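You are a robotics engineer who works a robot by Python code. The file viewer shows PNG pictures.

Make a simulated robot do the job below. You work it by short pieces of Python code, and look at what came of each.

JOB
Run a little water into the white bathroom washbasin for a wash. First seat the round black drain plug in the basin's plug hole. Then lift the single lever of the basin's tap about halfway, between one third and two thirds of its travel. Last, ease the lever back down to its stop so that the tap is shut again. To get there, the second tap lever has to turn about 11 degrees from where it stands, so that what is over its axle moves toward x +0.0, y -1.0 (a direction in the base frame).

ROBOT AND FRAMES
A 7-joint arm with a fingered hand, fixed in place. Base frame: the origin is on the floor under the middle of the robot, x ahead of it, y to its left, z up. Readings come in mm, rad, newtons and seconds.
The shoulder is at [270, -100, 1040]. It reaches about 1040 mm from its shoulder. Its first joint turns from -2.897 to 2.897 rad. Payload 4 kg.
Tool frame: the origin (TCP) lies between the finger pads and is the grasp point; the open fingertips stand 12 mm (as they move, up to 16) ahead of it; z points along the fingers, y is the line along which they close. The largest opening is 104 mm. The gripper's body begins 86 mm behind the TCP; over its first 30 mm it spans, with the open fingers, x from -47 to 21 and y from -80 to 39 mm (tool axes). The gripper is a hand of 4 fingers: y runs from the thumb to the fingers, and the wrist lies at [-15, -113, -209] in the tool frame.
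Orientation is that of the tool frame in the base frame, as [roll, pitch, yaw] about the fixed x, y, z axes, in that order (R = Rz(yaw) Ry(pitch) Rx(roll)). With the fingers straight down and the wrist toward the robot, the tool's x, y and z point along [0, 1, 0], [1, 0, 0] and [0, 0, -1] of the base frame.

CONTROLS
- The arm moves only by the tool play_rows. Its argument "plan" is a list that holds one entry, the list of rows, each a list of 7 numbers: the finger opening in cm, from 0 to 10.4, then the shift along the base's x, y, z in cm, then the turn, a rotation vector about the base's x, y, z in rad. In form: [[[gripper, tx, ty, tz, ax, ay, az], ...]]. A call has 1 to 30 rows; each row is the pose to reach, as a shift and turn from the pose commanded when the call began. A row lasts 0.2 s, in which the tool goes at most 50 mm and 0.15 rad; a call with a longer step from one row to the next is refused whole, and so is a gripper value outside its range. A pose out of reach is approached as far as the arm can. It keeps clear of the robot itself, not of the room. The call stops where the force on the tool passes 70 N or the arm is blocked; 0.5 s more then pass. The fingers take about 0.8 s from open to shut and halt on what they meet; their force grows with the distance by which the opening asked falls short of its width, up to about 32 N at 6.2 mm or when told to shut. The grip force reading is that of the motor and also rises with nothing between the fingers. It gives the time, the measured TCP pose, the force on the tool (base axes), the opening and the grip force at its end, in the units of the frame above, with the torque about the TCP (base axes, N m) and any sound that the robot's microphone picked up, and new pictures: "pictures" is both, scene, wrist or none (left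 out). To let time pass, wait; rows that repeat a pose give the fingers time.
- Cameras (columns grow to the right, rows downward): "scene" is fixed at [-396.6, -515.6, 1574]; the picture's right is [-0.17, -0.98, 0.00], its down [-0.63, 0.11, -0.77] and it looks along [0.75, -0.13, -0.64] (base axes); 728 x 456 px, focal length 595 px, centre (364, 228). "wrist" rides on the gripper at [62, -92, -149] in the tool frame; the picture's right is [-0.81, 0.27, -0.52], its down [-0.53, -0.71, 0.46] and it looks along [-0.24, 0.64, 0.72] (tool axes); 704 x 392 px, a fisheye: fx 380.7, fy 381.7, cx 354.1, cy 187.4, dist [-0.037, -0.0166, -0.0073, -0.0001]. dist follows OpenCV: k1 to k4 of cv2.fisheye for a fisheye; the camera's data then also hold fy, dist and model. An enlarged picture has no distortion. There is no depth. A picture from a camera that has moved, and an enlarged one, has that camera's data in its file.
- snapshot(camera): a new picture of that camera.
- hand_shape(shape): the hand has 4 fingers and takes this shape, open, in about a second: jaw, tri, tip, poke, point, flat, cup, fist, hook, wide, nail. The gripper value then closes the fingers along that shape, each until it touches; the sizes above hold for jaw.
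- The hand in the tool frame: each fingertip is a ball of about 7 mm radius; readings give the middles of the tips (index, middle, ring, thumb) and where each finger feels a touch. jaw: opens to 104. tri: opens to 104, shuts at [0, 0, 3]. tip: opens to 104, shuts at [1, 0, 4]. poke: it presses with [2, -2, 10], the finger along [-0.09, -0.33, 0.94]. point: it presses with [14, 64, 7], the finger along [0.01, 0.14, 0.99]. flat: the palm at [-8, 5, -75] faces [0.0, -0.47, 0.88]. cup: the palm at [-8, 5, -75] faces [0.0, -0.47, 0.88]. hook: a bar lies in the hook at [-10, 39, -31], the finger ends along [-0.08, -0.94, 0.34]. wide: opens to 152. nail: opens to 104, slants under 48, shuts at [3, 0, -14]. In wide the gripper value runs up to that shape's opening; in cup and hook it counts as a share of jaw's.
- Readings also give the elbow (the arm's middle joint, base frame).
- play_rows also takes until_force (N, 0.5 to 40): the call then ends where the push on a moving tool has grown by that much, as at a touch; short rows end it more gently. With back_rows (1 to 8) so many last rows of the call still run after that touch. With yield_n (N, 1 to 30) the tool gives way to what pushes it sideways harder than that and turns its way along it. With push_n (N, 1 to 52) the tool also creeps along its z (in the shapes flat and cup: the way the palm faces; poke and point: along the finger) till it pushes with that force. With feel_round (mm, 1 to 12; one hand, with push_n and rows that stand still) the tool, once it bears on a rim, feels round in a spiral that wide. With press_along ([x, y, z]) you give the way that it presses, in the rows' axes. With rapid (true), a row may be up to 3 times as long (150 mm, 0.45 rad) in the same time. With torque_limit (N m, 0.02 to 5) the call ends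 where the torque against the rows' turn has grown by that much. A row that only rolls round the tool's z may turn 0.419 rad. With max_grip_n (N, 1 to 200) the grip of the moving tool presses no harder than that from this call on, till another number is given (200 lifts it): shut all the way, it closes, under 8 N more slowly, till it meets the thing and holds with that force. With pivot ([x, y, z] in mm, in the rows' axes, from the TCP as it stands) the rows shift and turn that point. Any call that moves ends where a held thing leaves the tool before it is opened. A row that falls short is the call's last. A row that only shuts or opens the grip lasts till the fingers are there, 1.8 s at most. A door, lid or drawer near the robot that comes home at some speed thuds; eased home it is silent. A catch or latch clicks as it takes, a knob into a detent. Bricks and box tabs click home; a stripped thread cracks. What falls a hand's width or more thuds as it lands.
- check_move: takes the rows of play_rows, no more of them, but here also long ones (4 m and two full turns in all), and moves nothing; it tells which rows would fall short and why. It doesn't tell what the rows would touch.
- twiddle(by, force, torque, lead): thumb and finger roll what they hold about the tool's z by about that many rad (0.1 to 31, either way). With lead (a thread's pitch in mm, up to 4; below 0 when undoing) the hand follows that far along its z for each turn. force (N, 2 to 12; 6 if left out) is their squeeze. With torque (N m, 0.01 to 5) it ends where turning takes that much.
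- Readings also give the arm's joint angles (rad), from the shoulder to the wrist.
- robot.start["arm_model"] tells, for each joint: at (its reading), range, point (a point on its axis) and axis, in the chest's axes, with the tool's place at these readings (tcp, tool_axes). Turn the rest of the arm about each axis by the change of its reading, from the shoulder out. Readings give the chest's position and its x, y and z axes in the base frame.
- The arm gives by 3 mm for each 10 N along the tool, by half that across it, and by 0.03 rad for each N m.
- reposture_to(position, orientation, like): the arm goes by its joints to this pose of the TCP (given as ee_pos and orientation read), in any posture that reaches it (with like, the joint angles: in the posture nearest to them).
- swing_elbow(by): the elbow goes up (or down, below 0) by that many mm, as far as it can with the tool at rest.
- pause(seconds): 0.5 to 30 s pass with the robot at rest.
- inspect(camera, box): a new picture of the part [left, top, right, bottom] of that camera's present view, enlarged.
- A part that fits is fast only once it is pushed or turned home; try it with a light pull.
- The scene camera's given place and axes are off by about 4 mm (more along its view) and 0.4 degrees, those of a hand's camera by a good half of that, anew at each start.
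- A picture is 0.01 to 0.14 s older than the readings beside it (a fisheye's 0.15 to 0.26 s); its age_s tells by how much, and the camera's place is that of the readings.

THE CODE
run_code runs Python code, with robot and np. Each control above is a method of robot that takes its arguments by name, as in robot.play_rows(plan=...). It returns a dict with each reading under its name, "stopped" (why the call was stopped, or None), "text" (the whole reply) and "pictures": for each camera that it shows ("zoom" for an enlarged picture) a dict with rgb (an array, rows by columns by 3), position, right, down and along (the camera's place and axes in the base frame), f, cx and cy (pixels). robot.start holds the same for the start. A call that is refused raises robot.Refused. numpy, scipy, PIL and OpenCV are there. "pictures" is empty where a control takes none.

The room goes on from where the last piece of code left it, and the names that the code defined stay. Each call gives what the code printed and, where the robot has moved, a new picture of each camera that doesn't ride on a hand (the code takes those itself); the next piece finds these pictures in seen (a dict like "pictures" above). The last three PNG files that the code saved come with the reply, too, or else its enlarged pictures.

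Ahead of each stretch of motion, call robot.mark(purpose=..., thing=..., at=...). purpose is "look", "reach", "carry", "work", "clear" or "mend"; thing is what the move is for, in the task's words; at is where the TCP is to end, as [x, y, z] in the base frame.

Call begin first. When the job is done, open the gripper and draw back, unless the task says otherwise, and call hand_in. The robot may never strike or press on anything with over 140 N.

Request:
begin()

```text
The code runs in /workdir/runs/start0.
time_s: 0.0
ee_pos: [258.7, -383.8, 1126.0]
orientation: [-3.14, -0.003, 1.571]
force: [0.4, -0.1, 0.5]
torque: [0.01, 0.01, -0.02]
width: 103.5
gripper_force: 0.1
shape: jaw
fingertips: [[6.1, 57.6, 2.1], [-10.3, 59.0, 3.9], [-27.5, 59.2, 0.4], [-0.1, -58.3, 1.6]]
joint angles: [1.756, -0.175, -0.187, 2.194, 0.572, 1.41, -2.115]
elbow: [268.9, -62.4, 1463.4]
chest position: [271.1, -0.2, 1038.8]
chest axes: [[1.0, -0.0004, -0.0012], [0.0004, 1.0, 0.0011], [0.0012, -0.0011, 1.0]]
at 0 s; pictures: scene
```

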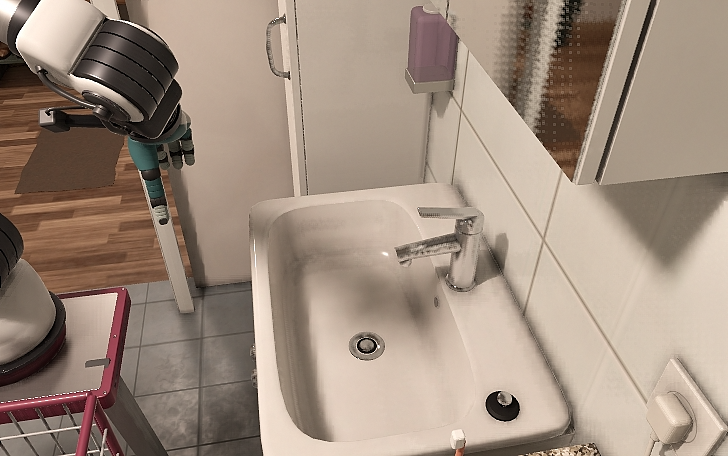

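```python
import numpy as np
from PIL import Image
print({k:v for k,v in robot.start.items() if k not in('pictures','text')})
s=robot.snapshot(camera='wrist')
w=s['pictures']['wrist']
print({k:v for k,v in w.items() if k!='rgb'})
Image.fromarray(w['rgb']).save('w0.png')
z=robot.inspect(camera='scene',box=[450,360,570,440])
Image.fromarray(z['pictures']['zoom']['rgb']).save('z1.png')
print({k:v for k,v in z['pictures']['zoom'].items() if k!='rgb'}, z['pictures']['zoom']['rgb'].shape)
z2=robot.inspect(camera='scene',box=[380,190,520,300])
Image.fromarray(z2['pictures']['zoom']['rgb']).save('z2.png')
```

```text
{'stopped': None, 'time_s': 0.0, 'ee_pos': [258.7, -383.8, 1126.0], 'orientation': [-3.14, -0.003, 1.571], 'force': [0.4, -0.1, 0.5], 'torque': [0.01, 0.01, -0.02], 'width': 103.5, 'gripper_force': 0.1, 'shape': 'jaw', 'fingertips': [[6.1, 57.6, 2.1], [-10.3, 59.0, 3.9], [-27.5, 59.2, 0.4], [-0.1, -58.3, 1.6]], 'joint angles': [1.756, -0.175, -0.187, 2.194, 0.572, 1.41, -2.115], 'elbow': [268.9, -62.4, 1463.4], 'chest position': [271.1, -0.2, 1038.8], 'chest axes': [[1.0, -0.0004, -0.0012], [0.0004, 1.0, 0.0011], [0.0012, -0.0011, 1.0]], 'arm_model': {'at': [1.75632, -0.17453, -0.18745, 2.19353, 0.57282, 1.40988, -2.11569], 'range': [[-2.86234, 2.86234], [-1.46608, 2.05949], [-2.56563, 2.56563], [0.03491, 2.56563], [-2.86234, 2.86234], [-2.00713, 2.00713], [-3.00197, 3.00197]], 'point': [[-1.1, -99.0, -142.9], [-1.2, -98.8, 1.1], [2.7, -77.0, 126.4], [-2.6, -62.7, 425.5], [-47.6, -180.1, 409.1], [-127.4, -396.0, 297.9], [-85.2, -396.1, 242.0]], 'axis': [[0.0012, -0.0011, -1.0], [0.9828, -0.1845, 0.0014], [0.0309, 0.1718, 0.9847], [0.9317, -0.3616, 0.0339], [-0.3119, -0.8446, -0.4352], [0.6822, -0.5179, 0.5161], [0.6027, -0.0012, -0.7979]], 'slides': [False, False,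 False, False, False, False, False], 'tcp': [-13.7, -381.3, 88.7], 'tool_axes': [[0.0004, 1.0, -0.0012], [1.0, -0.0004, 0.0011], [0.0011, -0.0012, -1.0]]}}
{'position': array([ 167.3, -322.5, 1275.1]), 'right': array([ 0.274, -0.811,  0.517]), 'down': array([-0.7144, -0.5314, -0.455 ]), 'along': array([ 0.6438, -0.2447, -0.725 ]), 'f': 380.7, 'cx': 354.1, 'cy': 187.4, 'fy': 381.7, 'dist': array([-0.037 , -0.0166, -0.0073, -0.0001]), 'model': 'fisheye', 'age_s': 0.234}
{'position': array([-396.6, -515.6, 1574. ]), 'right': array([-0.175 , -0.9846,  0.    ]), 'down': array([-0.6324,  0.1124, -0.7664]), 'along': array([ 0.7546, -0.1341, -0.6423]), 'f': 3388.9, 'cx': -468.2, 'cy': -752.4, 'age_s': 0.044} (456, 728, 3)
at 0 s; pictures: w0.png, z1.png, z2.png
```

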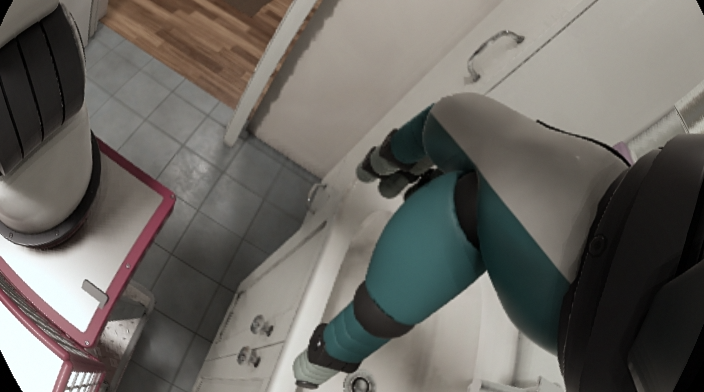

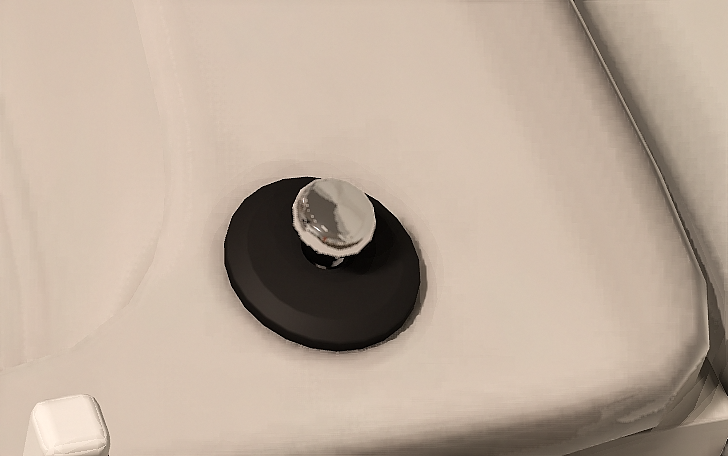

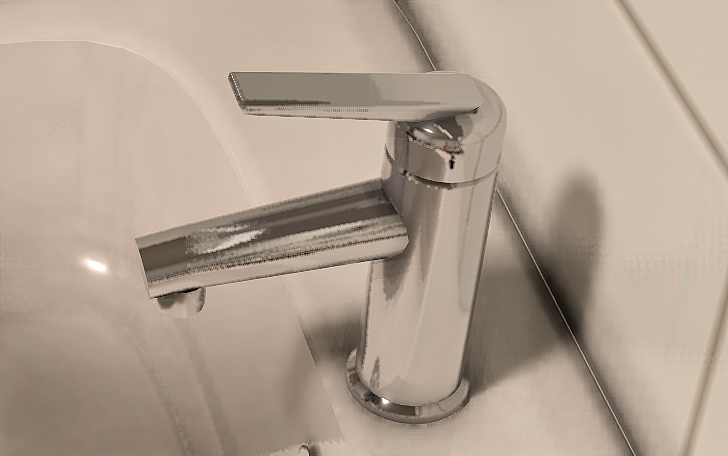

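```python
import cv2
from scipy.spatial.transform import Rotation as Rot
def ray(c,u,v):
    if c.get('model')=='fisheye':
        K=np.array([[c['f'],0,c['cx']],[0,c['fy'],c['cy']],[0,0,1.]])
        p=cv2.fisheye.undistortPoints(np.array([[[u,v]]],float),K,np.array(c['dist'],float))[0,0]
        x,y=p
    else:
        x=(u-c['cx'])/c['f'];y=(v-c['cy'])/c.get('fy',c['f'])
    d=x*np.array(c['right'])+y*np.array(c['down'])+np.array(c['along'])
    return np.array(c['position'],float),d/np.linalg.norm(d)
def atz(c,u,v,z):
    o,d=ray(c,u,v);return o+d*(z-o[2])/d[2]
def proj(c,P):
    q=np.array(P,float)-np.array(c['position'])
    x,y,zz=q@np.array(c['right']),q@np.array(c['down']),q@np.array(c['along'])
    if c.get('model')=='fisheye':
        r=np.hypot(x,y);th=np.arctan2(r,zz);k=c['dist']
        td=th*(1+k[0]*th**2+k[1]*th**4+k[2]*th**6+k[3]*th**8)
        return np.array([c['cx']+c['f']*td*x/r,c['cy']+c['fy']*td*y/r])
    return np.array([c['cx']+c['f']*x/zz,c['cy']+c.get('fy',c['f'])*y/zz])
def tri(*rs):
    A=np.zeros((3,3));b=np.zeros(3)
    for o,d in rs:
        M=np.eye(3)-np.outer(d,d);A+=M;b+=M@o
    P=np.linalg.solve(A,b)
    return P,[float(np.linalg.norm(np.cross(P-o,d))) for o,d in rs]
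def zoom(cam,box,name):
    z=robot.inspect(camera=cam,box=box)['pictures']['zoom']
    Image.fromarray(z['rgb']).save(name);return z
sc=robot.snapshot(camera='scene')['pictures']['scene']
zp=z['pictures']['zoom'];zt=z2['pictures']['zoom']
zd=zoom('scene',[310,310,430,385],'z3.png')
zw=zoom('wrist',[310,330,550,392],'z4.png')
zs=zoom('scene',[400,340,728,456],'z5.png')
print(tri(ray(sc,366.5,346),ray(w,359,385)))
for zz in (800,850,900):
    print(zz,atz(sc,503,405,zz),atz(sc,461,283,zz),atz(sc,250,207,zz),atz(sc,450,184,zz),atz(sc,572,425,zz))
```

```text
(array([ 301.6683752 , -647.94726537,  698.38847531]), [6.0661355311269975, 6.066135531126965])
800 [  70.6215438  -809.75887554  800.        ] [ 327.87248556 -824.16808415  800.        ] [ 623.04222522 -451.81223487  800.        ] [ 629.1923799  -892.06793983  800.        ] [  21.27354257 -896.70837997  800.        ]
850 [  40.43927353 -790.7563642   850.        ] [ 281.0719374  -804.23474538  850.        ] [ 557.17386442 -455.93289153  850.        ] [ 562.92672228 -867.74830547  850.        ] [  -5.72087232 -872.08897558  850.        ]
900 [  10.25700326 -771.75385286  900.        ] [ 234.27138924 -784.30140661  900.        ] [ 491.30550362 -460.05354819  900.        ] [ 496.66106466 -843.42867112  900.        ] [ -32.71528722 -847.46957119  900.        ]
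at 0 s; pictures: z3.png, z4.png, z5.png
```

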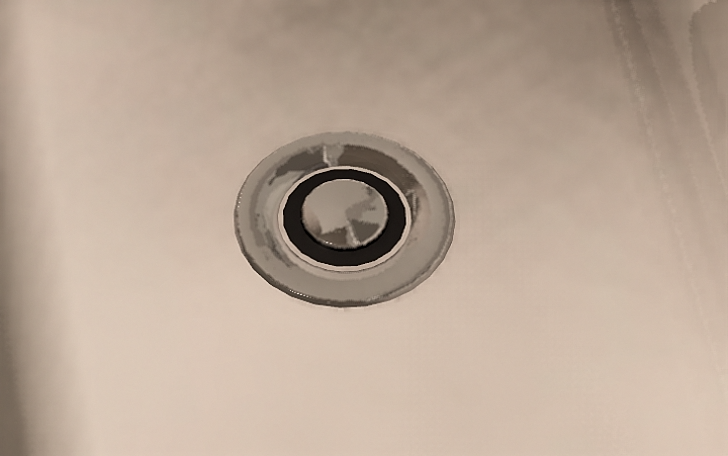

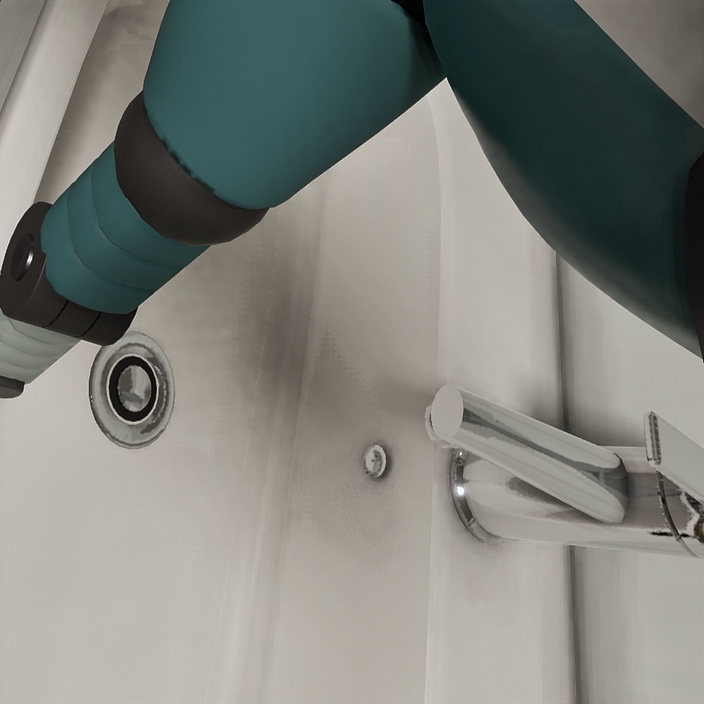

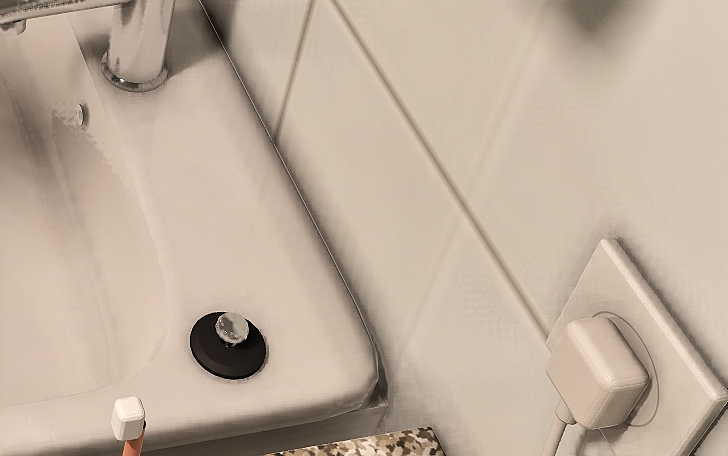

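```python
print({k:v for k,v in zw.items() if k!='rgb'})
print('drain',tri(ray(zd,345,218),ray(zw,132,390)))
print('overflow',tri(ray(zs,80,114),ray(zw,375,461)))
print('lever tipA',tri(ray(zt,231,73),ray(zw,650,413)))
print('lever tipB',tri(ray(zt,245,108),ray(zw,654,461)))
print('spout end',tri(ray(zt,142,268),ray(zw,447,414)))
zw2=zoom('wrist',[440,340,600,392],'z4.png')
zt2=zoom('scene',[410,195,490,245],'z2.png')
zq=zoom('scene',[364,0,728,228],'z5.png')
```

```text
{'position': array([ 167.3, -322.5, 1275.1]), 'right': array([ 0.274, -0.811,  0.517]), 'down': array([-0.7144, -0.5314, -0.455 ]), 'along': array([ 0.6438, -0.2447, -0.725 ]), 'f': 884.3, 'cx': 116.0, 'cy': -129.7, 'age_s': 0.234}
drain (array([ 295.91186988, -647.57541639,  705.9109176 ]), [6.0737945375069895, 6.073794537507287])
overflow (array([ 297.55564852, -771.11106117,  798.66896538]), [5.164384034546617, 5.164384034546457])
lever tipA (array([ 307.08187433, -726.44051364, 1008.11302471]), [3.440628740163635, 3.44062874016363])
lever tipB (array([ 289.01668384, -727.57330567, 1006.27132901]), [4.11737039893667, 4.117370398936787])
spout end (array([ 295.82099997, -693.66291903,  925.82478905]), [4.575011330465571, 4.575011330465475])
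at 0 s; pictures: z4.png, z2.png, z5.png
```

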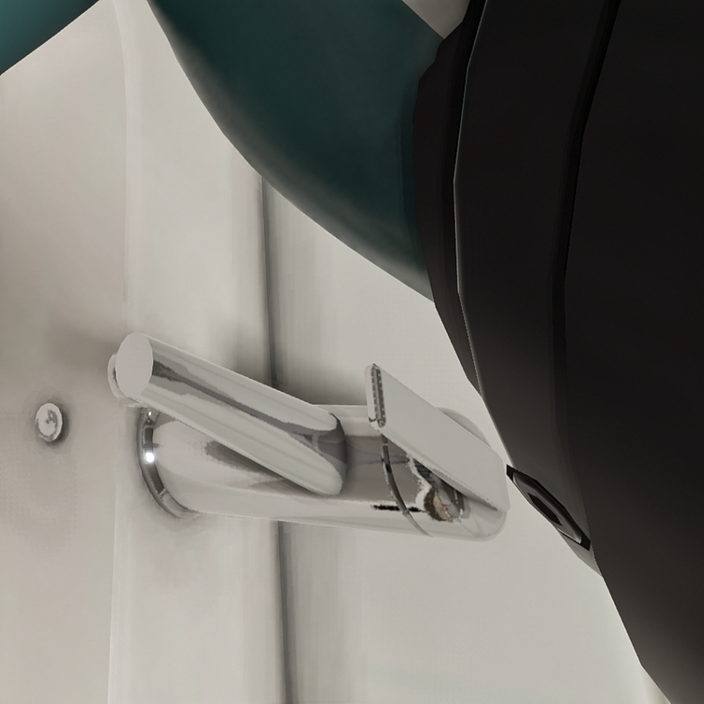

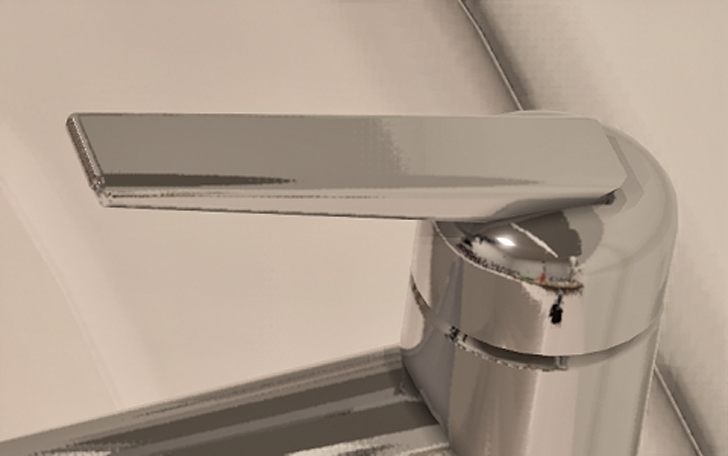

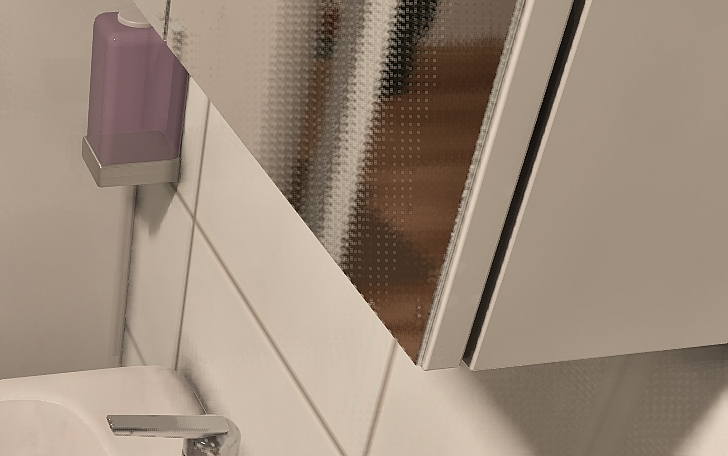

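```python
def Rm(o): return Rot.from_euler('xyz',o)
def Rdown(yaw,tilt=0.0):
    # fingers down, tilt>0 leans the fingers toward tool +y
    return Rot.from_euler('z',yaw)*Rot.from_euler('x',np.pi-tilt)
cmdP=np.array(robot.start['ee_pos'],float);cmdR=Rm(robot.start['orientation']);cmdG=10.4
def row(P,R,g):
    return [float(g)]+list(map(float,(np.array(P)-cmdP)/10))+list(map(float,(R*cmdR.inv()).as_rotvec()))
def show(r):
    print({k:v for k,v in r.items() if k not in('pictures','text','chest position','chest axes')})
# tap base and rim height
for zz in (820,830,840):
    print(zz,'tapbase',atz(zt,408,385,zz),'plug',atz(zp,322,264,zz),[atz(zp,*p,zz).round(1) for p in [(224,250),(420,280),(310,177),(335,351)]])
for zz in (850,860,870): print('knob',zz,atz(zp,334,213,zz))
P1=np.array([85,-735,985.]);R1=Rdown(-0.2)
P2=np.array([52,-798,860.])
P3=np.array([296,-648,735.])
print(robot.check_move(plan=[[row(P1,R1,5),row(P2,R1,5),row([120,-680,900],R1,2),row(P3,R1,2)]])['text'])
am=robot.start['arm_model'];chest=np.array(robot.start['chest position']);CA=np.array(robot.start['chest axes'])
def fk(q):
    T=np.eye(4);pts=[]
    for i in range(7):
        p=np.array(am['point'][i]);a=np.array(am['axis'][i]);a=a/np.linalg.norm(a)
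        pts.append(T[:3,:3]@p+T[:3,3])
        Ri=Rot.from_rotvec(a*(q[i]-am['at'][i])).as_matrix()
        Ti=np.eye(4);Ti[:3,:3]=Ri;Ti[:3,3]=p-Ri@p
        T=T@Ti
    tcp=T[:3,:3]@np.array(am['tcp'])+T[:3,3]
    Rt=T[:3,:3]@np.array(am['tool_axes']).T
    return chest+CA.T@tcp,CA.T@Rt,[chest+CA.T@p for p in pts]
print(fk(robot.start['joint angles']))
```

```text
820 tapbase [ 309.55030027 -815.61447838  820.        ] plug [  56.51733203 -800.86704909  820.        ] [array([  64.8, -777.6,  820. ]), array([  47.7, -823.7,  820. ]), array([  81.9, -806.9,  820. ]), array([  32.2, -795.3,  820. ])]
830 tapbase [ 300.18491167 -811.63550652  830.        ] plug [  50.50781835 -797.08366647  830.        ] [array([  58.7, -774.1,  830. ]), array([  41.8, -819.7,  830. ]), array([  75.5, -803.1,  830. ]), array([  26.5, -791.6,  830. ])]
840 tapbase [ 290.81952307 -807.65653466  840.        ] plug [  44.49830466 -793.30028386  840.        ] [array([  52.6, -770.7,  840. ]), array([  35.9, -815.6,  840. ]), array([  69.2, -799.2,  840. ]), array([  20.9, -787.9,  840. ])]
knob 850 [  51.8045529 -797.5437491  850.       ]
knob 860 [  45.61111985 -793.64949842  860.        ]
knob 870 [  39.4176868  -789.75524774  870.        ]
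every row is in reach
fingertips at the last pose, as now bent (base frame): [[289.0, -705.0, 733.0], [272.0, -702.0, 732.0], [256.0, -699.0, 737.0], [307.0, -589.0, 734.0]]
(array([ 257.51600861, -381.27236513, 1127.02404834]), array([[ 1.52540921e-04,  1.00000121e+00, -7.24335297e-04],
       [ 1.00000127e+00, -1.54715162e-04,  6.42994355e-04],
       [ 6.42923211e-04, -7.24474061e-04, -1.00000218e+00]]), [array([269.78892, -99.04237, 895.79242]), array([ 269.86178669,  -99.0007067 , 1039.79276   ]), array([ 273.92480687,  -77.28091343, 1165.10168849]), array([ 269.02771359,  -63.17771854, 1464.21830241]), array([ 224.05254092, -180.57687768, 1447.74399863]), array([ 144.20141931, -396.38595285, 1336.40387242]), array([ 186.29941813, -396.37252159, 1280.42684697])])
at 0 s; pictures: scene
```

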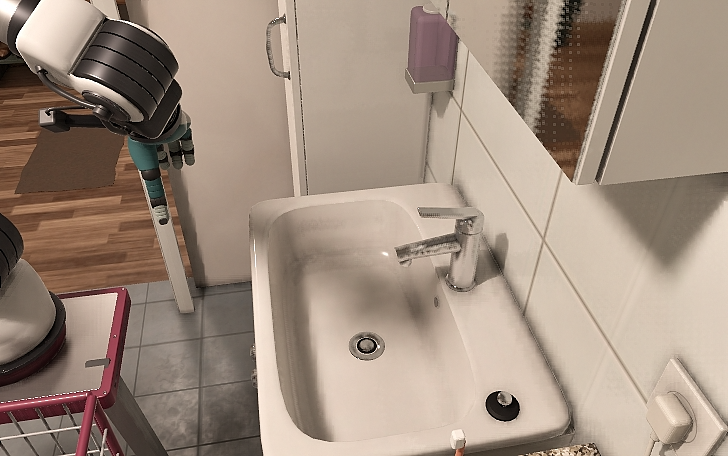

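```python
from math import comb
last=None
def bez(pts,t):
    n=len(pts)-1
    return sum(comb(n,i)*t**i*(1-t)**(n-i)*np.array(p,float) for i,p in enumerate(pts))
def path(ctrl,R,g,n,rs=(0,1),gs=(0,1)):
    poses=[];rv=(R*cmdR.inv()).as_rotvec()
    for i in range(1,n+1):
        t=i/n;s=0.5*t+0.5*(3*t*t-2*t**3)
        a=np.clip((s-rs[0])/(rs[1]-rs[0]),0,1);b=np.clip((s-gs[0])/(gs[1]-gs[0]),0,1)
        poses.append((bez([cmdP]+list(ctrl),s),Rot.from_rotvec(rv*a)*cmdR,cmdG+(g-cmdG)*b))
    return poses
def play(poses,**kw):
    global cmdP,cmdR,cmdG,last
    rows=[row(*p) for p in poses]
    r=robot.play_rows(plan=[rows],**kw);last=r
    cmdP,cmdR,cmdG=np.array(poses[-1][0],float),poses[-1][1],poses[-1][2]
    if r['stopped'] or any(k in kw for k in('push_n','yield_n')):
        cmdP=np.array(r['ee_pos'],float);cmdR=Rm(r['orientation'])
    print(r['text']);return r
P1=np.array([75,-745,950.]);R1=Rdown(-0.2)
robot.mark(purpose='reach',thing='drain plug',at=P1.tolist())
r=robot.hand_shape(shape='tri');print(r['text'])
r=play(path([[120,-600,1110],P1],R1,5.5,17,rs=(0,0.95)),pictures='wrist')
w1=r['pictures']['wrist'];Image.fromarray(w1['rgb']).save('w1.png')
print(proj(w1,[51,-797,840]))
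```

```text
time_s: 0.9
ee_pos: [259.0, -383.8, 1126.2]
orientation: [-3.14, -0.003, 1.571]
force: [0.2, 0.1, -0.6]
torque: [0.01, -0.02, 0.01]
width: 101.8
gripper_force: 0.0
shape: tri
fingertips: [[9.5, 58.0, 2.4], [-8.7, 58.7, 3.6], [-24.7, -7.3, -49.5], [-0.1, -58.3, 1.6]]
joint angles: [1.756, -0.175, -0.187, 2.192, 0.572, 1.41, -2.114]
elbow: [268.9, -62.4, 1463.4]
chest position: [271.1, -0.1, 1038.8]
chest axes: [[1.0, 0.0, -0.0012], [0.0, 1.0, 0.0011], [0.0012, -0.0011, 1.0]]
time_s: 5.5
ee_pos: [73.7, -743.4, 951.5]
orientation: [-3.14, 0.003, -0.2]
force: [-0.3, 0.5, -0.3]
torque: [-0.01, 0.01, 0.03]
width: 54.9
gripper_force: 0.0
shape: tri
fingertips: [[9.3, 35.2, 4.1], [-8.1, 34.7, 4.0], [-25.4, -6.4, -55.3], [-0.6, -34.5, 3.0]]
joint angles: [1.627, 0.567, -0.389, 1.761, 0.991, 0.332, -0.99]
elbow: [242.3, -355.7, 1378.8]
joints allow a turn about the tool's z of: [2.618, -2.618]
chest position: [270.8, -2.7, 1040.8]
chest axes: [[1.0, 0.0, -0.0011], [0.0, 1.0, 0.0022], [0.0011, -0.0022, 1.0]]
[312.62021619 250.98048517]
at 6 s; pictures: scene, w1.png
```

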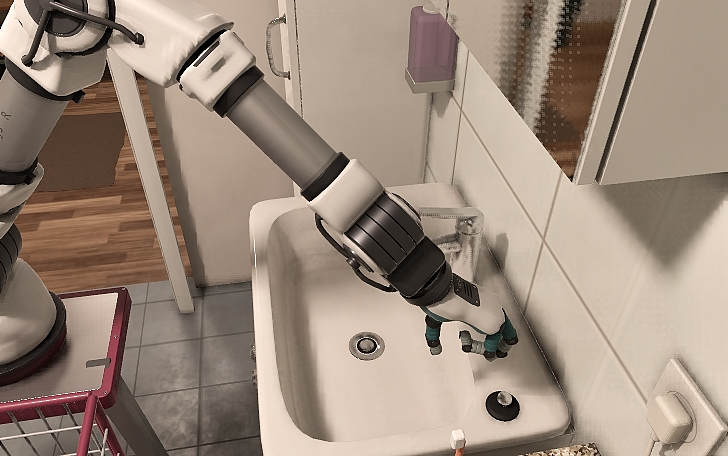

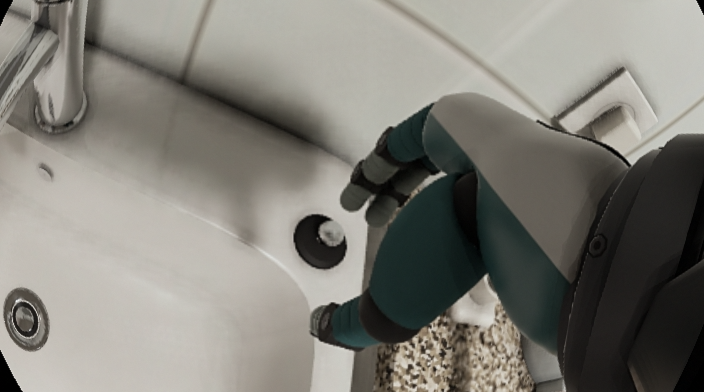

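```python
r1=r
w1p=zoom('wrist',[280,195,370,285],'a.png')
w1d=zoom('wrist',[0,280,80,360],'b.png')
s1h=zoom('scene',[415,310,535,385],'c.png')
for c in (w1,w1p,w1d,s1h): print({k:v for k,v in c.items() if k!='rgb'})
```

```text
{'position': array([ 154.1, -665.3, 1101.6]), 'right': array([-0.8489, -0.1078,  0.5175]), 'down': array([-0.3789,  0.8067, -0.4535]), 'along': array([-0.3686, -0.581 , -0.7257]), 'f': 380.7, 'cx': 354.1, 'cy': 187.4, 'fy': 381.7, 'dist': array([-0.037 , -0.0166, -0.0073, -0.0001]), 'model': 'fisheye', 'age_s': 0.209}
{'position': array([ 154.1, -665.3, 1101.6]), 'right': array([-0.8489, -0.1078,  0.5175]), 'down': array([-0.3789,  0.8067, -0.4535]), 'along': array([-0.3686, -0.581 , -0.7257]), 'f': 2626.2, 'cx': 561.3, 'cy': -23.6, 'age_s': 0.209}
{'position': array([ 154.1, -665.3, 1101.6]), 'right': array([-0.8489, -0.1078,  0.5175]), 'down': array([-0.3789,  0.8067, -0.4535]), 'along': array([-0.3686, -0.581 , -0.7257]), 'f': 385.4, 'cx': 826.5, 'cy': -122.7, 'age_s': 0.209}
{'position': array([-396.6, -515.6, 1574. ]), 'right': array([-0.175 , -0.9846,  0.    ]), 'down': array([-0.6324,  0.1124, -0.7664]), 'along': array([ 0.7546, -0.1341, -0.6423]), 'f': 3606.9, 'cx': -309.4, 'cy': -497.0, 'age_s': 0.053}
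at 6 s; pictures: a.png, b.png, c.png
```

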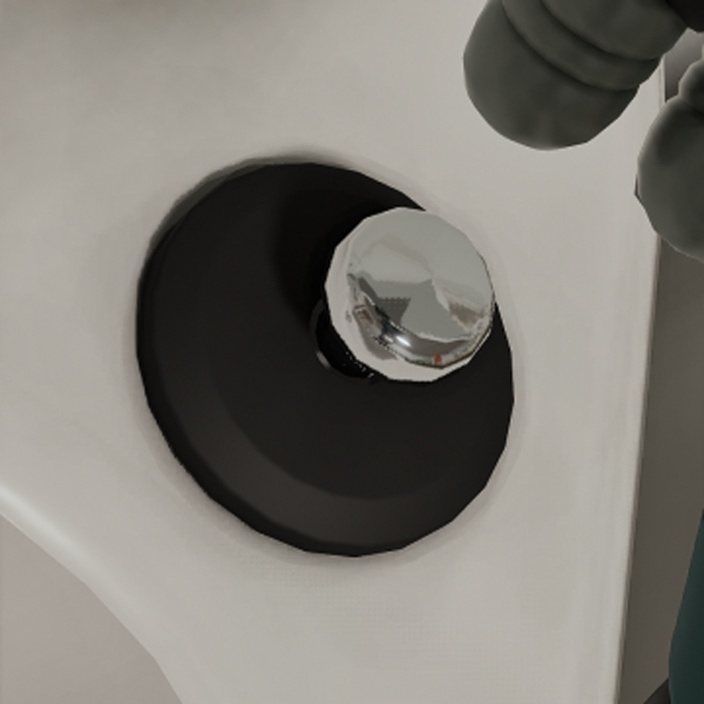

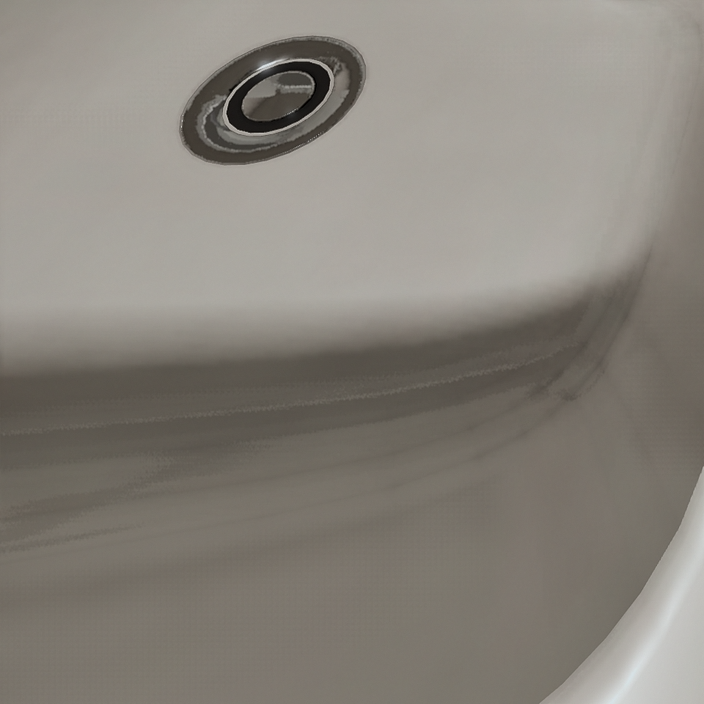

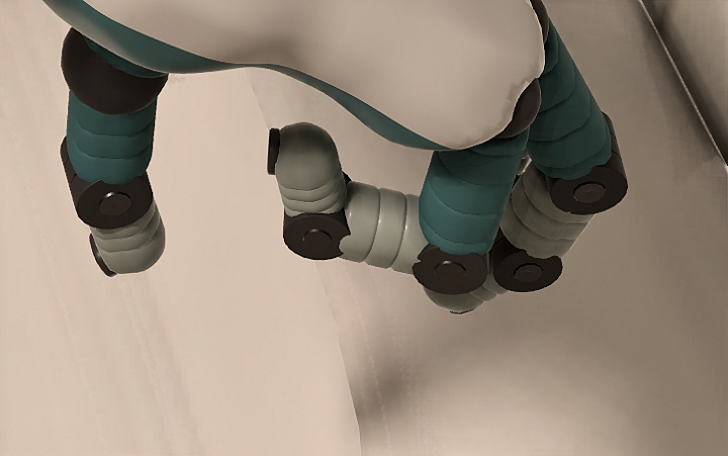

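```python
from scipy.optimize import least_squares
def darkhull(c,seed,thr,box=None):
    g=cv2.GaussianBlur(cv2.cvtColor(c['rgb'],cv2.COLOR_RGB2GRAY),(3,3),0)
    m=(g<thr).astype(np.uint8)
    if box is not None:
        mm=np.zeros_like(m);mm[box[1]:box[3],box[0]:box[2]]=1;m*=mm
    n,lab=cv2.connectedComponents(m)
    k=lab[seed[1],seed[0]];assert k>0,g[seed[1],seed[0]]
    cs,_=cv2.findContours((lab==k).astype(np.uint8),cv2.RETR_EXTERNAL,cv2.CHAIN_APPROX_NONE)
    cc=max(cs,key=len);h=cv2.convexHull(cc)
    d=np.array([cv2.pointPolygonTest(h,(float(p[0,0]),float(p[0,1])),True) for p in cc])
    pts=cc[d<1.5][:,0,:].astype(float)
    return pts[::max(1,len(pts)//40)]
E={}
E['disc']=[(zp,darkhull(zp,(280,290),70),None),(w1p,darkhull(w1p,(300,450),62),r1)]
E['ring']=[(zd,darkhull(zd,(345,258),50),None),(zw,darkhull(zw,(113,395),45,(100,350,165,430)),robot.start),(w1d,darkhull(w1d,(262,127),32,(222,55,335,140)),r1)]
tiles=[]
for k in E:
    for c,p,_ in E[k]:
        im=c['rgb'].copy()
        for q in p: cv2.circle(im,tuple(map(int,q)),1,(255,0,0),-1)
        m=p.mean(0).astype(int);h=int(np.ptp(p,axis=0).max()*0.7)
        tiles.append(cv2.resize(im[max(0,m[1]-h):m[1]+h,max(0,m[0]-h):m[0]+h],(300,300)))
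Image.fromarray(np.hstack(tiles)).save('a.png')
w1o=zoom('wrist',[20,80,110,190],'b.png')
w1f=zoom('wrist',[290,160,430,360],'c.png')
print({k:v for k,v in w1f.items() if k!='rgb'})
Rt=Rm(r1['orientation']);tips=[np.array(r1['ee_pos'])+Rt.apply(t) for t in r1['fingertips']]
for t in tips: print(t.round(1),proj(w1f,t).round(0),proj(w1p,t).round(0),proj(s1h,t).round(0))
```

```text
{'position': array([ 154.1, -665.3, 1101.6]), 'right': array([-0.8489, -0.1078,  0.5175]), 'down': array([-0.3789,  0.8067, -0.4535]), 'along': array([-0.3686, -0.581 , -0.7257]), 'f': 1231.0, 'cx': 330.2, 'cy': 89.5, 'age_s': 0.209}
[  75.8 -779.7  947.3] [324. 133.] [548.  69.] [496. 192.]
[  58.9 -775.8  947.5] [406. 188.] [723. 186.] [506. 255.]
[  50.2 -732.2 1006.9] [722. 329.] [1396.  487.] [358. 134.]
[  80.  -709.5  948.6] [244. 554.] [377. 967.] [183. 218.]
at 6 s; pictures: a.png, b.png, c.png
```

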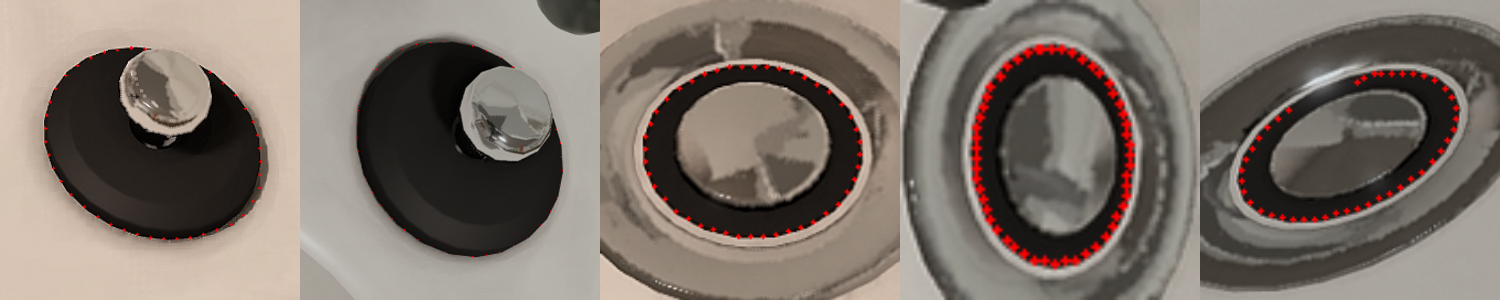

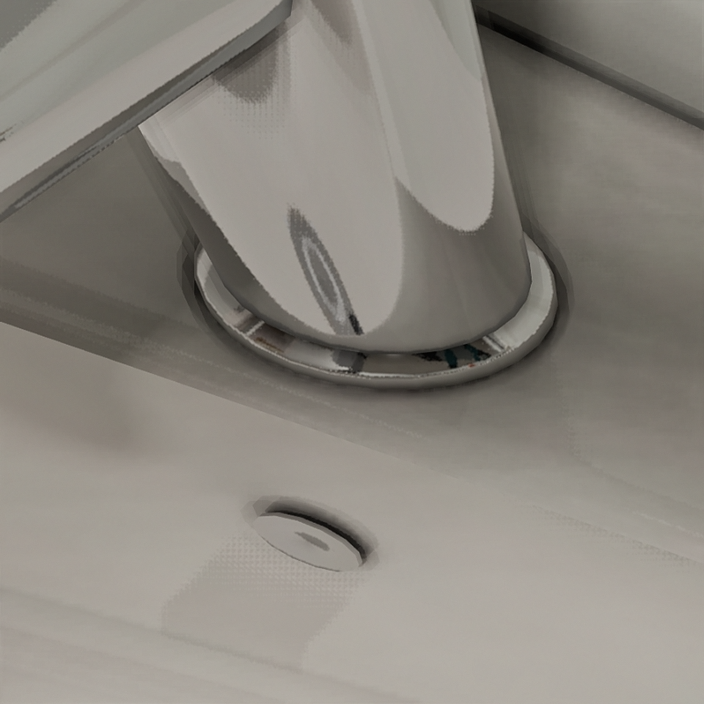

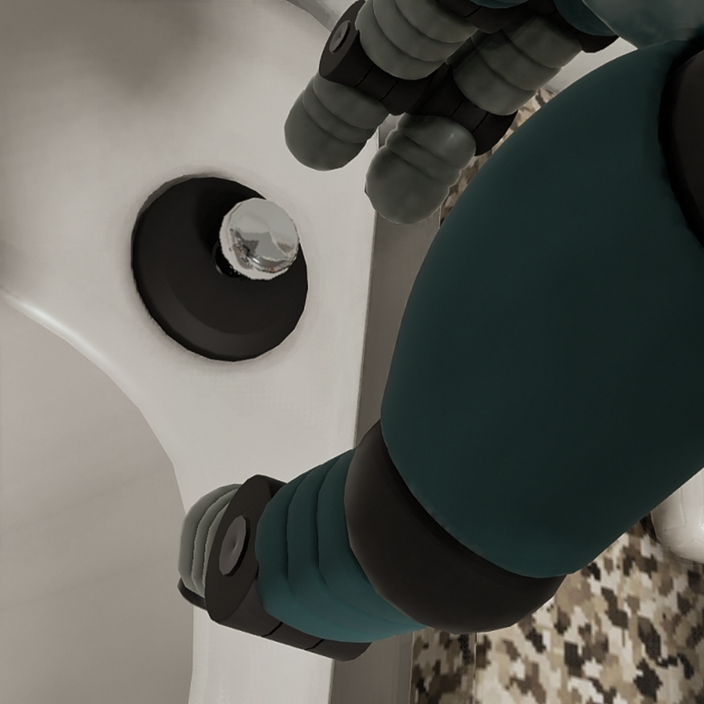

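```python
def corr(c,st,x):
    c=dict(c)
    if st is None:
        dR=Rot.from_rotvec(x[3:6]);dp=x[0:3]
    else:
        Rt=Rm(st['orientation']);dR=Rot.from_rotvec(Rt.apply(x[9:12]));dp=Rt.apply(x[6:9])
    c['position']=np.array(c['position'])+dp
    for k in('right','down','along'): c[k]=dR.apply(np.array(c[k],float))
    return c
S0=robot.start
PT={'overflow':[(zs,(80,114),None),(zw,(375,461),S0),(w1o,(309,542),r1)],
 'levA':[(zt2,(72,116),None),(zw2,(376,366),S0)],
 'levB':[(zt2,(100,190),None),(zw2,(383,424),S0)],
 'knob':[(zp,(336,207),None),(w1p,(424,277),r1)],
 'knobmid':[(zp,(334,218),None),(w1p,(411,294),r1)]}
KN=[(w1f,(324,130),r1,tips[0],0.7),(w1f,(406,183),r1,tips[1],0.7),(s1h,(128,240),None,tips[3],1.0),(s1h,(305,157),None,tips[2],1.0)]
init={'overflow':[297,-771,798],'levA':[307,-726,1008],'levB':[289,-727,1007],'knob':[50,-797,855],'knobmid':[50,-797,850],'disc':[50,-797,830,25],'ring':[296,-648,706,20]}
def solve():
    names=list(PT)+list(E);idx={};x0=list(np.zeros(12))
    for n in names: idx[n]=slice(len(x0),len(x0)+len(init[n]));x0+=init[n]
    def res(x,verb=False):
        out=list(x[0:3]/4)+list(x[3:6]/0.007)+list(x[6:9]/2.2)+list(x[9:12]/0.004)
        for n in PT:
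            for c,uv,st in PT[n]:
                o,d=ray(corr(c,st,x),*uv);e=np.cross(x[idx[n]]-o,d);out+=list(e/0.8)
                if verb: print(n,round(np.linalg.norm(e),2))
        for c,uv,st,P,sg in KN:
            o,d=ray(corr(c,st,x),*uv);e=np.cross(P-o,d);out+=list(e/sg)
            if verb: print('known',round(np.linalg.norm(e),2))
        for n in E:
            C=x[idx[n]]
            for c,p,st in E[n]:
                cc=corr(c,st,x);e=np.array([np.linalg.norm(atz(cc,u,v,C[2])[:2]-C[:2])-C[3] for u,v in p])
                out+=list(e/0.5/np.sqrt(len(p)/3))
                if verb: print(n,e.mean().round(2),e.std().round(2))
        return np.array(out)
    s=least_squares(res,np.array(x0,float),x_scale=np.r_[[1]*3,[.002]*3,[1]*3,[.002]*3,[1]*(len(x0)-12)])
    res(s.x,True);cov=np.sqrt(np.diag(np.linalg.inv(s.jac.T@s.jac)))
    print(s.x[:12].round(4))
    L={n:s.x[idx[n]] for n in names}
    for n in names: print(n,L[n].round(1),cov[idx[n]].round(1))
    return s.x[:12],L
X,L=solve()
```

```text
overflow 0.49
overflow 0.4
overflow 0.45
levA 0.17
levA 0.17
levB 0.43
levB 0.43
knob 0.11
knob 0.11
knobmid 0.02
knobmid 0.02
known 0.12
known 0.15
known 0.91
known 0.29
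disc -0.12 0.32
disc 0.12 0.22
ring 0.31 0.13
ring -0.27 0.22
ring -0.05 0.33
[ 1.0275e+00 -5.4733e+00  3.1402e+00 -4.6000e-03 -7.0000e-04 -6.0000e-03
  4.7960e-01 -1.0777e+00 -7.9860e-01  4.0000e-04  1.0000e-04  2.7000e-03]
overflow [ 300.8 -784.   792.5] [1.7 1.6 2.9]
levA [ 310.7 -739.2 1005.3] [1.5 1.6 1.8]
levB [ 291.4 -739.3 1005. ] [1.4 1.5 1.8]
knob [  46.4 -805.8  865.8] [0.8 1.  1.5]
knobmid [  45.8 -805.6  861.8] [0.8 1.  1.5]
disc [  46.3 -805.9  842.2   24.6] [0.6 0.8 1.2 0.2]
ring [ 300.8 -658.   698.6   18.2] [1.5 1.1 3.  0.2]
at 6 s; pictures: none, as the robot has not moved
```

```python
zsC=corr(zs,None,X);w1pC=corr(w1p,r1,X);zpC=corr(zp,None,X);scC=corr(sc,None,X);w1C=corr(w1,r1,X)
print('wall',[atz(zsC,*p,838).round(0) for p in[(205,10),(270,135),(375,355)]],atz(w1C,185,82,838),atz(w1C,320,146,838))
for zz in (846,848,850,852): print(zz,atz(w1pC,353,332,zz).round(1),atz(zpC,326,248,zz).round(1))
print('tapbase',tri(ray(corr(w1o,r1,X),375,283),ray(corr(zt,None,X),408,380)))
print('brush ray',[atz(scC,458,440,zz).round(0) for zz in (900,950,1000,1050)])
for xx in (-100,-50,0):
    o,d=ray(scC,578,184);print('cab',(o+d*(xx-o[0])/d[0]).round(0))
o,d=ray(scC,728,172);print((o+d*(-890-o[1])/d[1]).round(0))
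# knuckles of the fingers from the scene view, assuming their tool x
s1C=corr(s1h,None,X)
def totool(c,uv,st,xt):
    o,d=ray(c,*uv);Ri=Rm(st['orientation']).inv();o=Ri.apply(o-np.array(st['ee_pos']));d=Ri.apply(d)
    return o+d*(xt-o[0])/d[0]
print(totool(s1C,(588,190),r1,-17),totool(s1C,(526,272),r1,-17),totool(s1C,(114,203),r1,-8))
```

```text
wall [array([ 356., -903.,  838.]), array([ 215., -903.,  838.]), array([  25., -898.,  838.])] [ 207.52887022 -907.94799662  838.        ] [  62.55130197 -905.08894005  838.        ]
846 [  45.3 -807.3  846. ] [  47.7 -806.9  846. ]
848 [  46.2 -806.2  848. ] [  46.5 -806.1  848. ]
850 [  47.  -805.1  850. ] [  45.3 -805.3  850. ]
852 [  47.9 -804.   852. ] [  44.1 -804.5  852. ]
tapbase (array([ 305.20040716, -826.96307544,  833.00540957]), [0.5948872540218321, 0.5948872540216439])
brush ray [array([ -25., -711.,  900.]), array([ -52., -697.,  950.]), array([ -80., -683., 1000.]), array([-107., -669., 1050.])]
cab [-100. -723. 1343.]
cab [ -50. -758. 1303.]
cab [   0. -792. 1264.]
[ -52. -890. 1300.]
[-17.          55.63239041 -36.11012261] [-17.          46.94640837  -8.93060394] [ -8.         -40.71967501 -18.22360908]
at 6 s; pictures: none, as the robot has not moved
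```

```python
G=np.array([46.3,-805.0,864.0])
robot.mark(purpose='reach',thing='drain plug',at=G.tolist())
r=play(path([[47,-805,935],[46.5,-805.5,900],G+[0.3,-0.5,-0.5]],R1,4.0,9,gs=(0,0.6)),pictures='wrist')
r2=r;w2=r['pictures']['wrist']
w2p=zoom('wrist',[290,205,410,325],'a.png')
s2=zoom('scene',[450,365,550,428],'b.png')
c=corr(w2p,r2,X);print(proj(c,L['knob']),proj(c,L['knobmid']),proj(c,L['disc'][:3]))
```

```text
time_s: 7.8
ee_pos: [45.6, -803.6, 864.9]
orientation: [3.14, 0.004, -0.2]
force: [0.8, 0.7, -0.5]
torque: [-0.02, 0.0, -0.02]
width: 41.4
gripper_force: 0.0
shape: tri
fingertips: [[9.1, 26.9, 4.0], [-8.9, 26.5, 4.0], [-25.4, -6.4, -55.3], [0.1, -28.0, 2.6]]
joint angles: [1.758, 0.803, -0.253, 1.557, 1.07, 0.276, -1.073]
elbow: [198.8, -425.0, 1309.4]
joints allow a turn about the tool's z of: [2.269, -1.745]
chest position: [270.8, -3.0, 1040.8]
chest axes: [[1.0, 0.0, -0.001], [0.0, 1.0, 0.0025], [0.001, -0.0025, 1.0]]
[358.91904966 265.88238681] [341.23061911 284.04899724] [234.42498471 345.9350099 ]
at 8 s; pictures: scene, a.png, b.png
```

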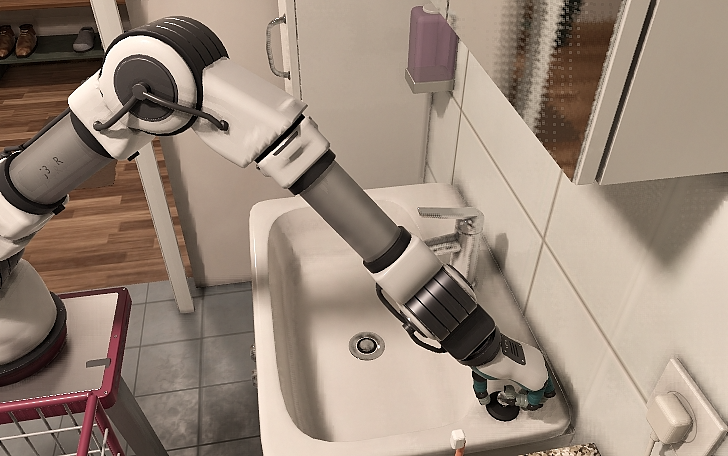

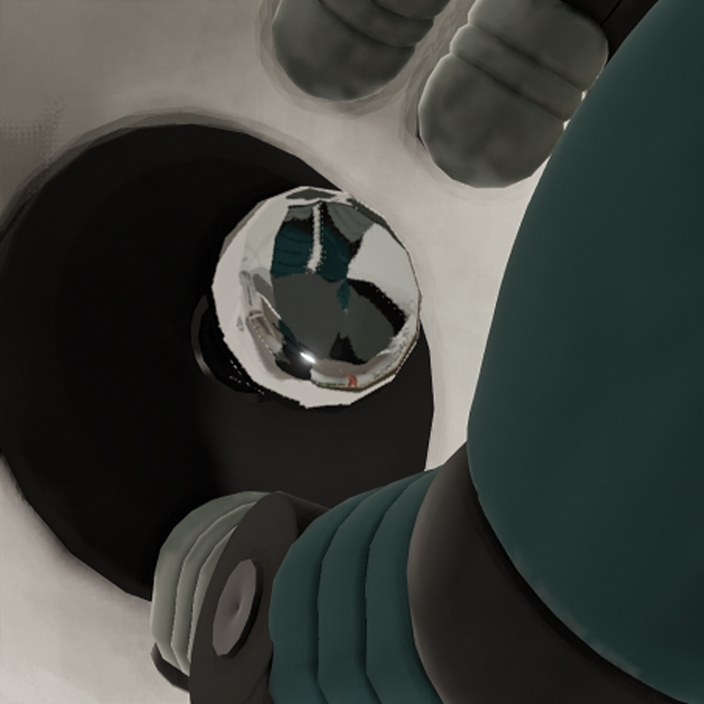

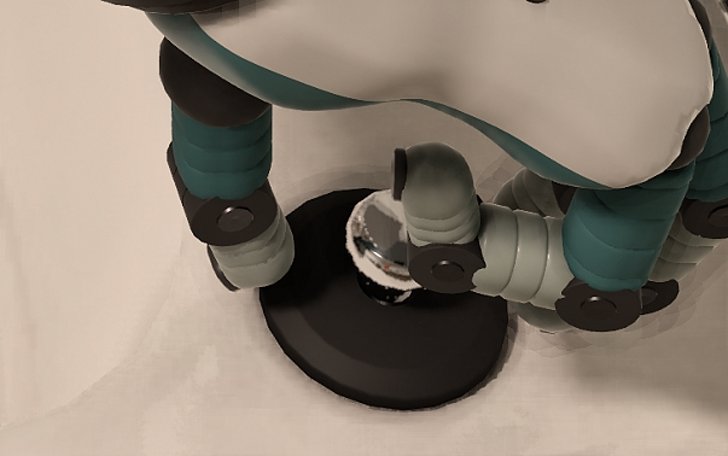

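```python
Rt=Rm(r2['orientation']);tips2=[np.array(r2['ee_pos'])+Rt.apply(t) for t in r2['fingertips']]
for t in tips2: print(t.round(1),proj(corr(w2p,r2,X),t).round(0),proj(corr(s2,None,X),t).round(0))
PT['knobmid'].append((w2p,(317,297),r2))
w2q=zoom('wrist',[270,200,400,330],'a.png')
pts=darkhull(w2q,(200,400),45,(0,0,520,640))
im=w2q['rgb'].copy()
for q in pts: cv2.circle(im,tuple(map(int,q)),2,(255,0,0),-1)
Image.fromarray(im).save('a.png')
dp=np.array([(30,196),(80,152),(130,131),(180,124),(230,130),(280,152),(431,370),(434,420),(427,465),(20,494),(60,548),(110,585),(145,600)],float)
E['disc'].append((w2p,dp,r2))
KN+=[(s2,(254,253),None,tips2[3],1.0),(s2,(433,182),None,tips2[2],1.0),(w2p,(342,31),r2,tips2[0],0.7),(w2p,(492,116),r2,tips2[1],0.7)]
X,L=solve()
```

```text
[  49.2 -831.8  860.9] [338.  30.] [519. 208.]
[  31.6 -827.8  861. ] [486. 127.] [534. 289.]
[  22.2 -792.2  920.3] [1034.  294.] [425. 174.]
[  51.2 -776.2  862.3] [244. 597.] [244. 239.]
overflow 0.54
overflow 0.34
overflow 0.67
levA 0.01
levA 0.01
levB 0.65
levB 0.65
knob 0.27
knob 0.27
knobmid 0.13
knobmid 0.87
knobmid 0.93
known 0.38
known 0.25
known 1.84
known 0.75
known 1.77
known 0.57
known 0.41
known 1.08
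disc 0.07 0.37
disc 0.18 0.54
disc -0.24 0.61
ring 0.34 0.14
ring -0.27 0.26
ring -0.07 0.34
[ 3.2102e+00 -8.4228e+00  1.6998e+00 -1.3000e-03 -7.0000e-04 -4.1000e-03
 -1.8980e-01  8.4000e-02 -6.7890e-01  6.6000e-03 -2.0000e-04 -1.3000e-03]
overflow [ 299.9 -781.7  794.2] [1.5 1.4 2.6]
levA [ 311.5 -738.4 1004.9] [1.4 1.5 1.7]
levB [ 292.2 -738.6 1004.6] [1.3 1.4 1.7]
knob [  47.2 -804.5  866.6] [0.7 0.9 1.4]
knobmid [  47.1 -804.4  861.8] [0.6 0.8 1.2]
disc [  47.2 -804.3  842.7   24.3] [0.4 0.6 0.9 0.2]
ring [ 299. -656.  702.   18.] [1.2 0.9 2.7 0.2]
at 8 s; pictures: a.png
```

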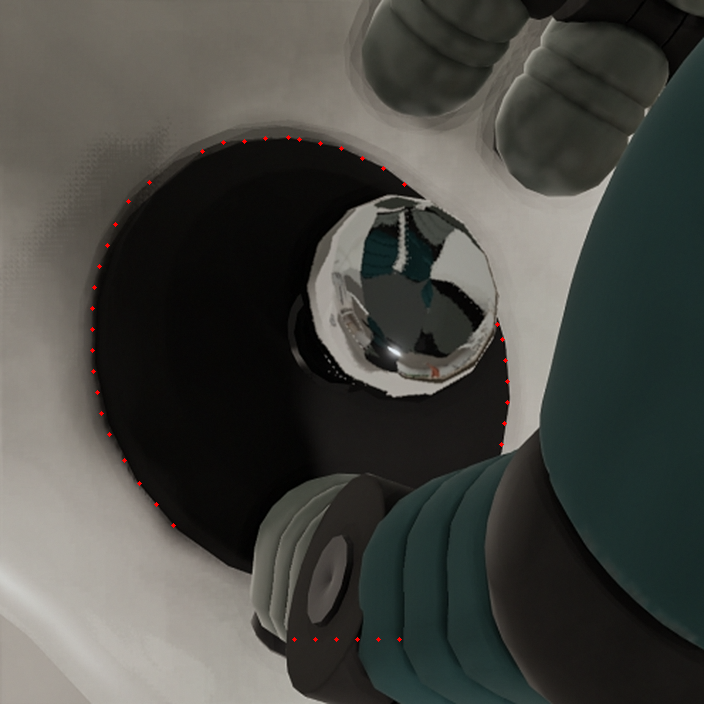

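```python
robot.mark(purpose='reach',thing='drain plug',at=[47.6,-803.4,864.5])
Pg=cmdP+[2.0,0.2,-0.5]
r=play([(Pg,R1,3.2),(Pg,R1,0),(Pg,R1,0)],max_grip_n=18,pictures='wrist')
r3=r
w3p=zoom('wrist',[270,200,400,330],'a.png')
s3=zoom('scene',[450,365,550,428],'b.png')
```

```text
time_s: 9.7
ee_pos: [47.1, -804.1, 864.6]
orientation: [3.14, 0.004, -0.202]
force: [-0.2, -0.7, 0.7]
mean force: [0.01, -0.13, 0.21]
torque: [-0.02, 0.0, -0.03]
width: 15.3
gripper_force: 12.7
shape: tri
fingertips: [[8.7, 12.6, 2.9], [-10.2, 12.3, 2.7], [-24.4, -6.7, -58.8], [0.1, -14.5, 1.9]]
touch: [[7.3, 8.8, 3.2], [-5.7, 8.7, 2.9], -, [-0.7, -8.7, 2.0]]
joint angles: [1.758, 0.803, -0.25, 1.56, 1.072, 0.271, -1.075]
elbow: [198.9, -426.7, 1306.6]
joints allow a turn about the tool's z of: [2.269, -1.745]
chest position: [270.8, -3.0, 1040.8]
chest axes: [[1.0, 0.0, -0.001], [0.0, 1.0, 0.0025], [0.001, -0.0025, 1.0]]
at 10 s; pictures: scene, a.png, b.png
```

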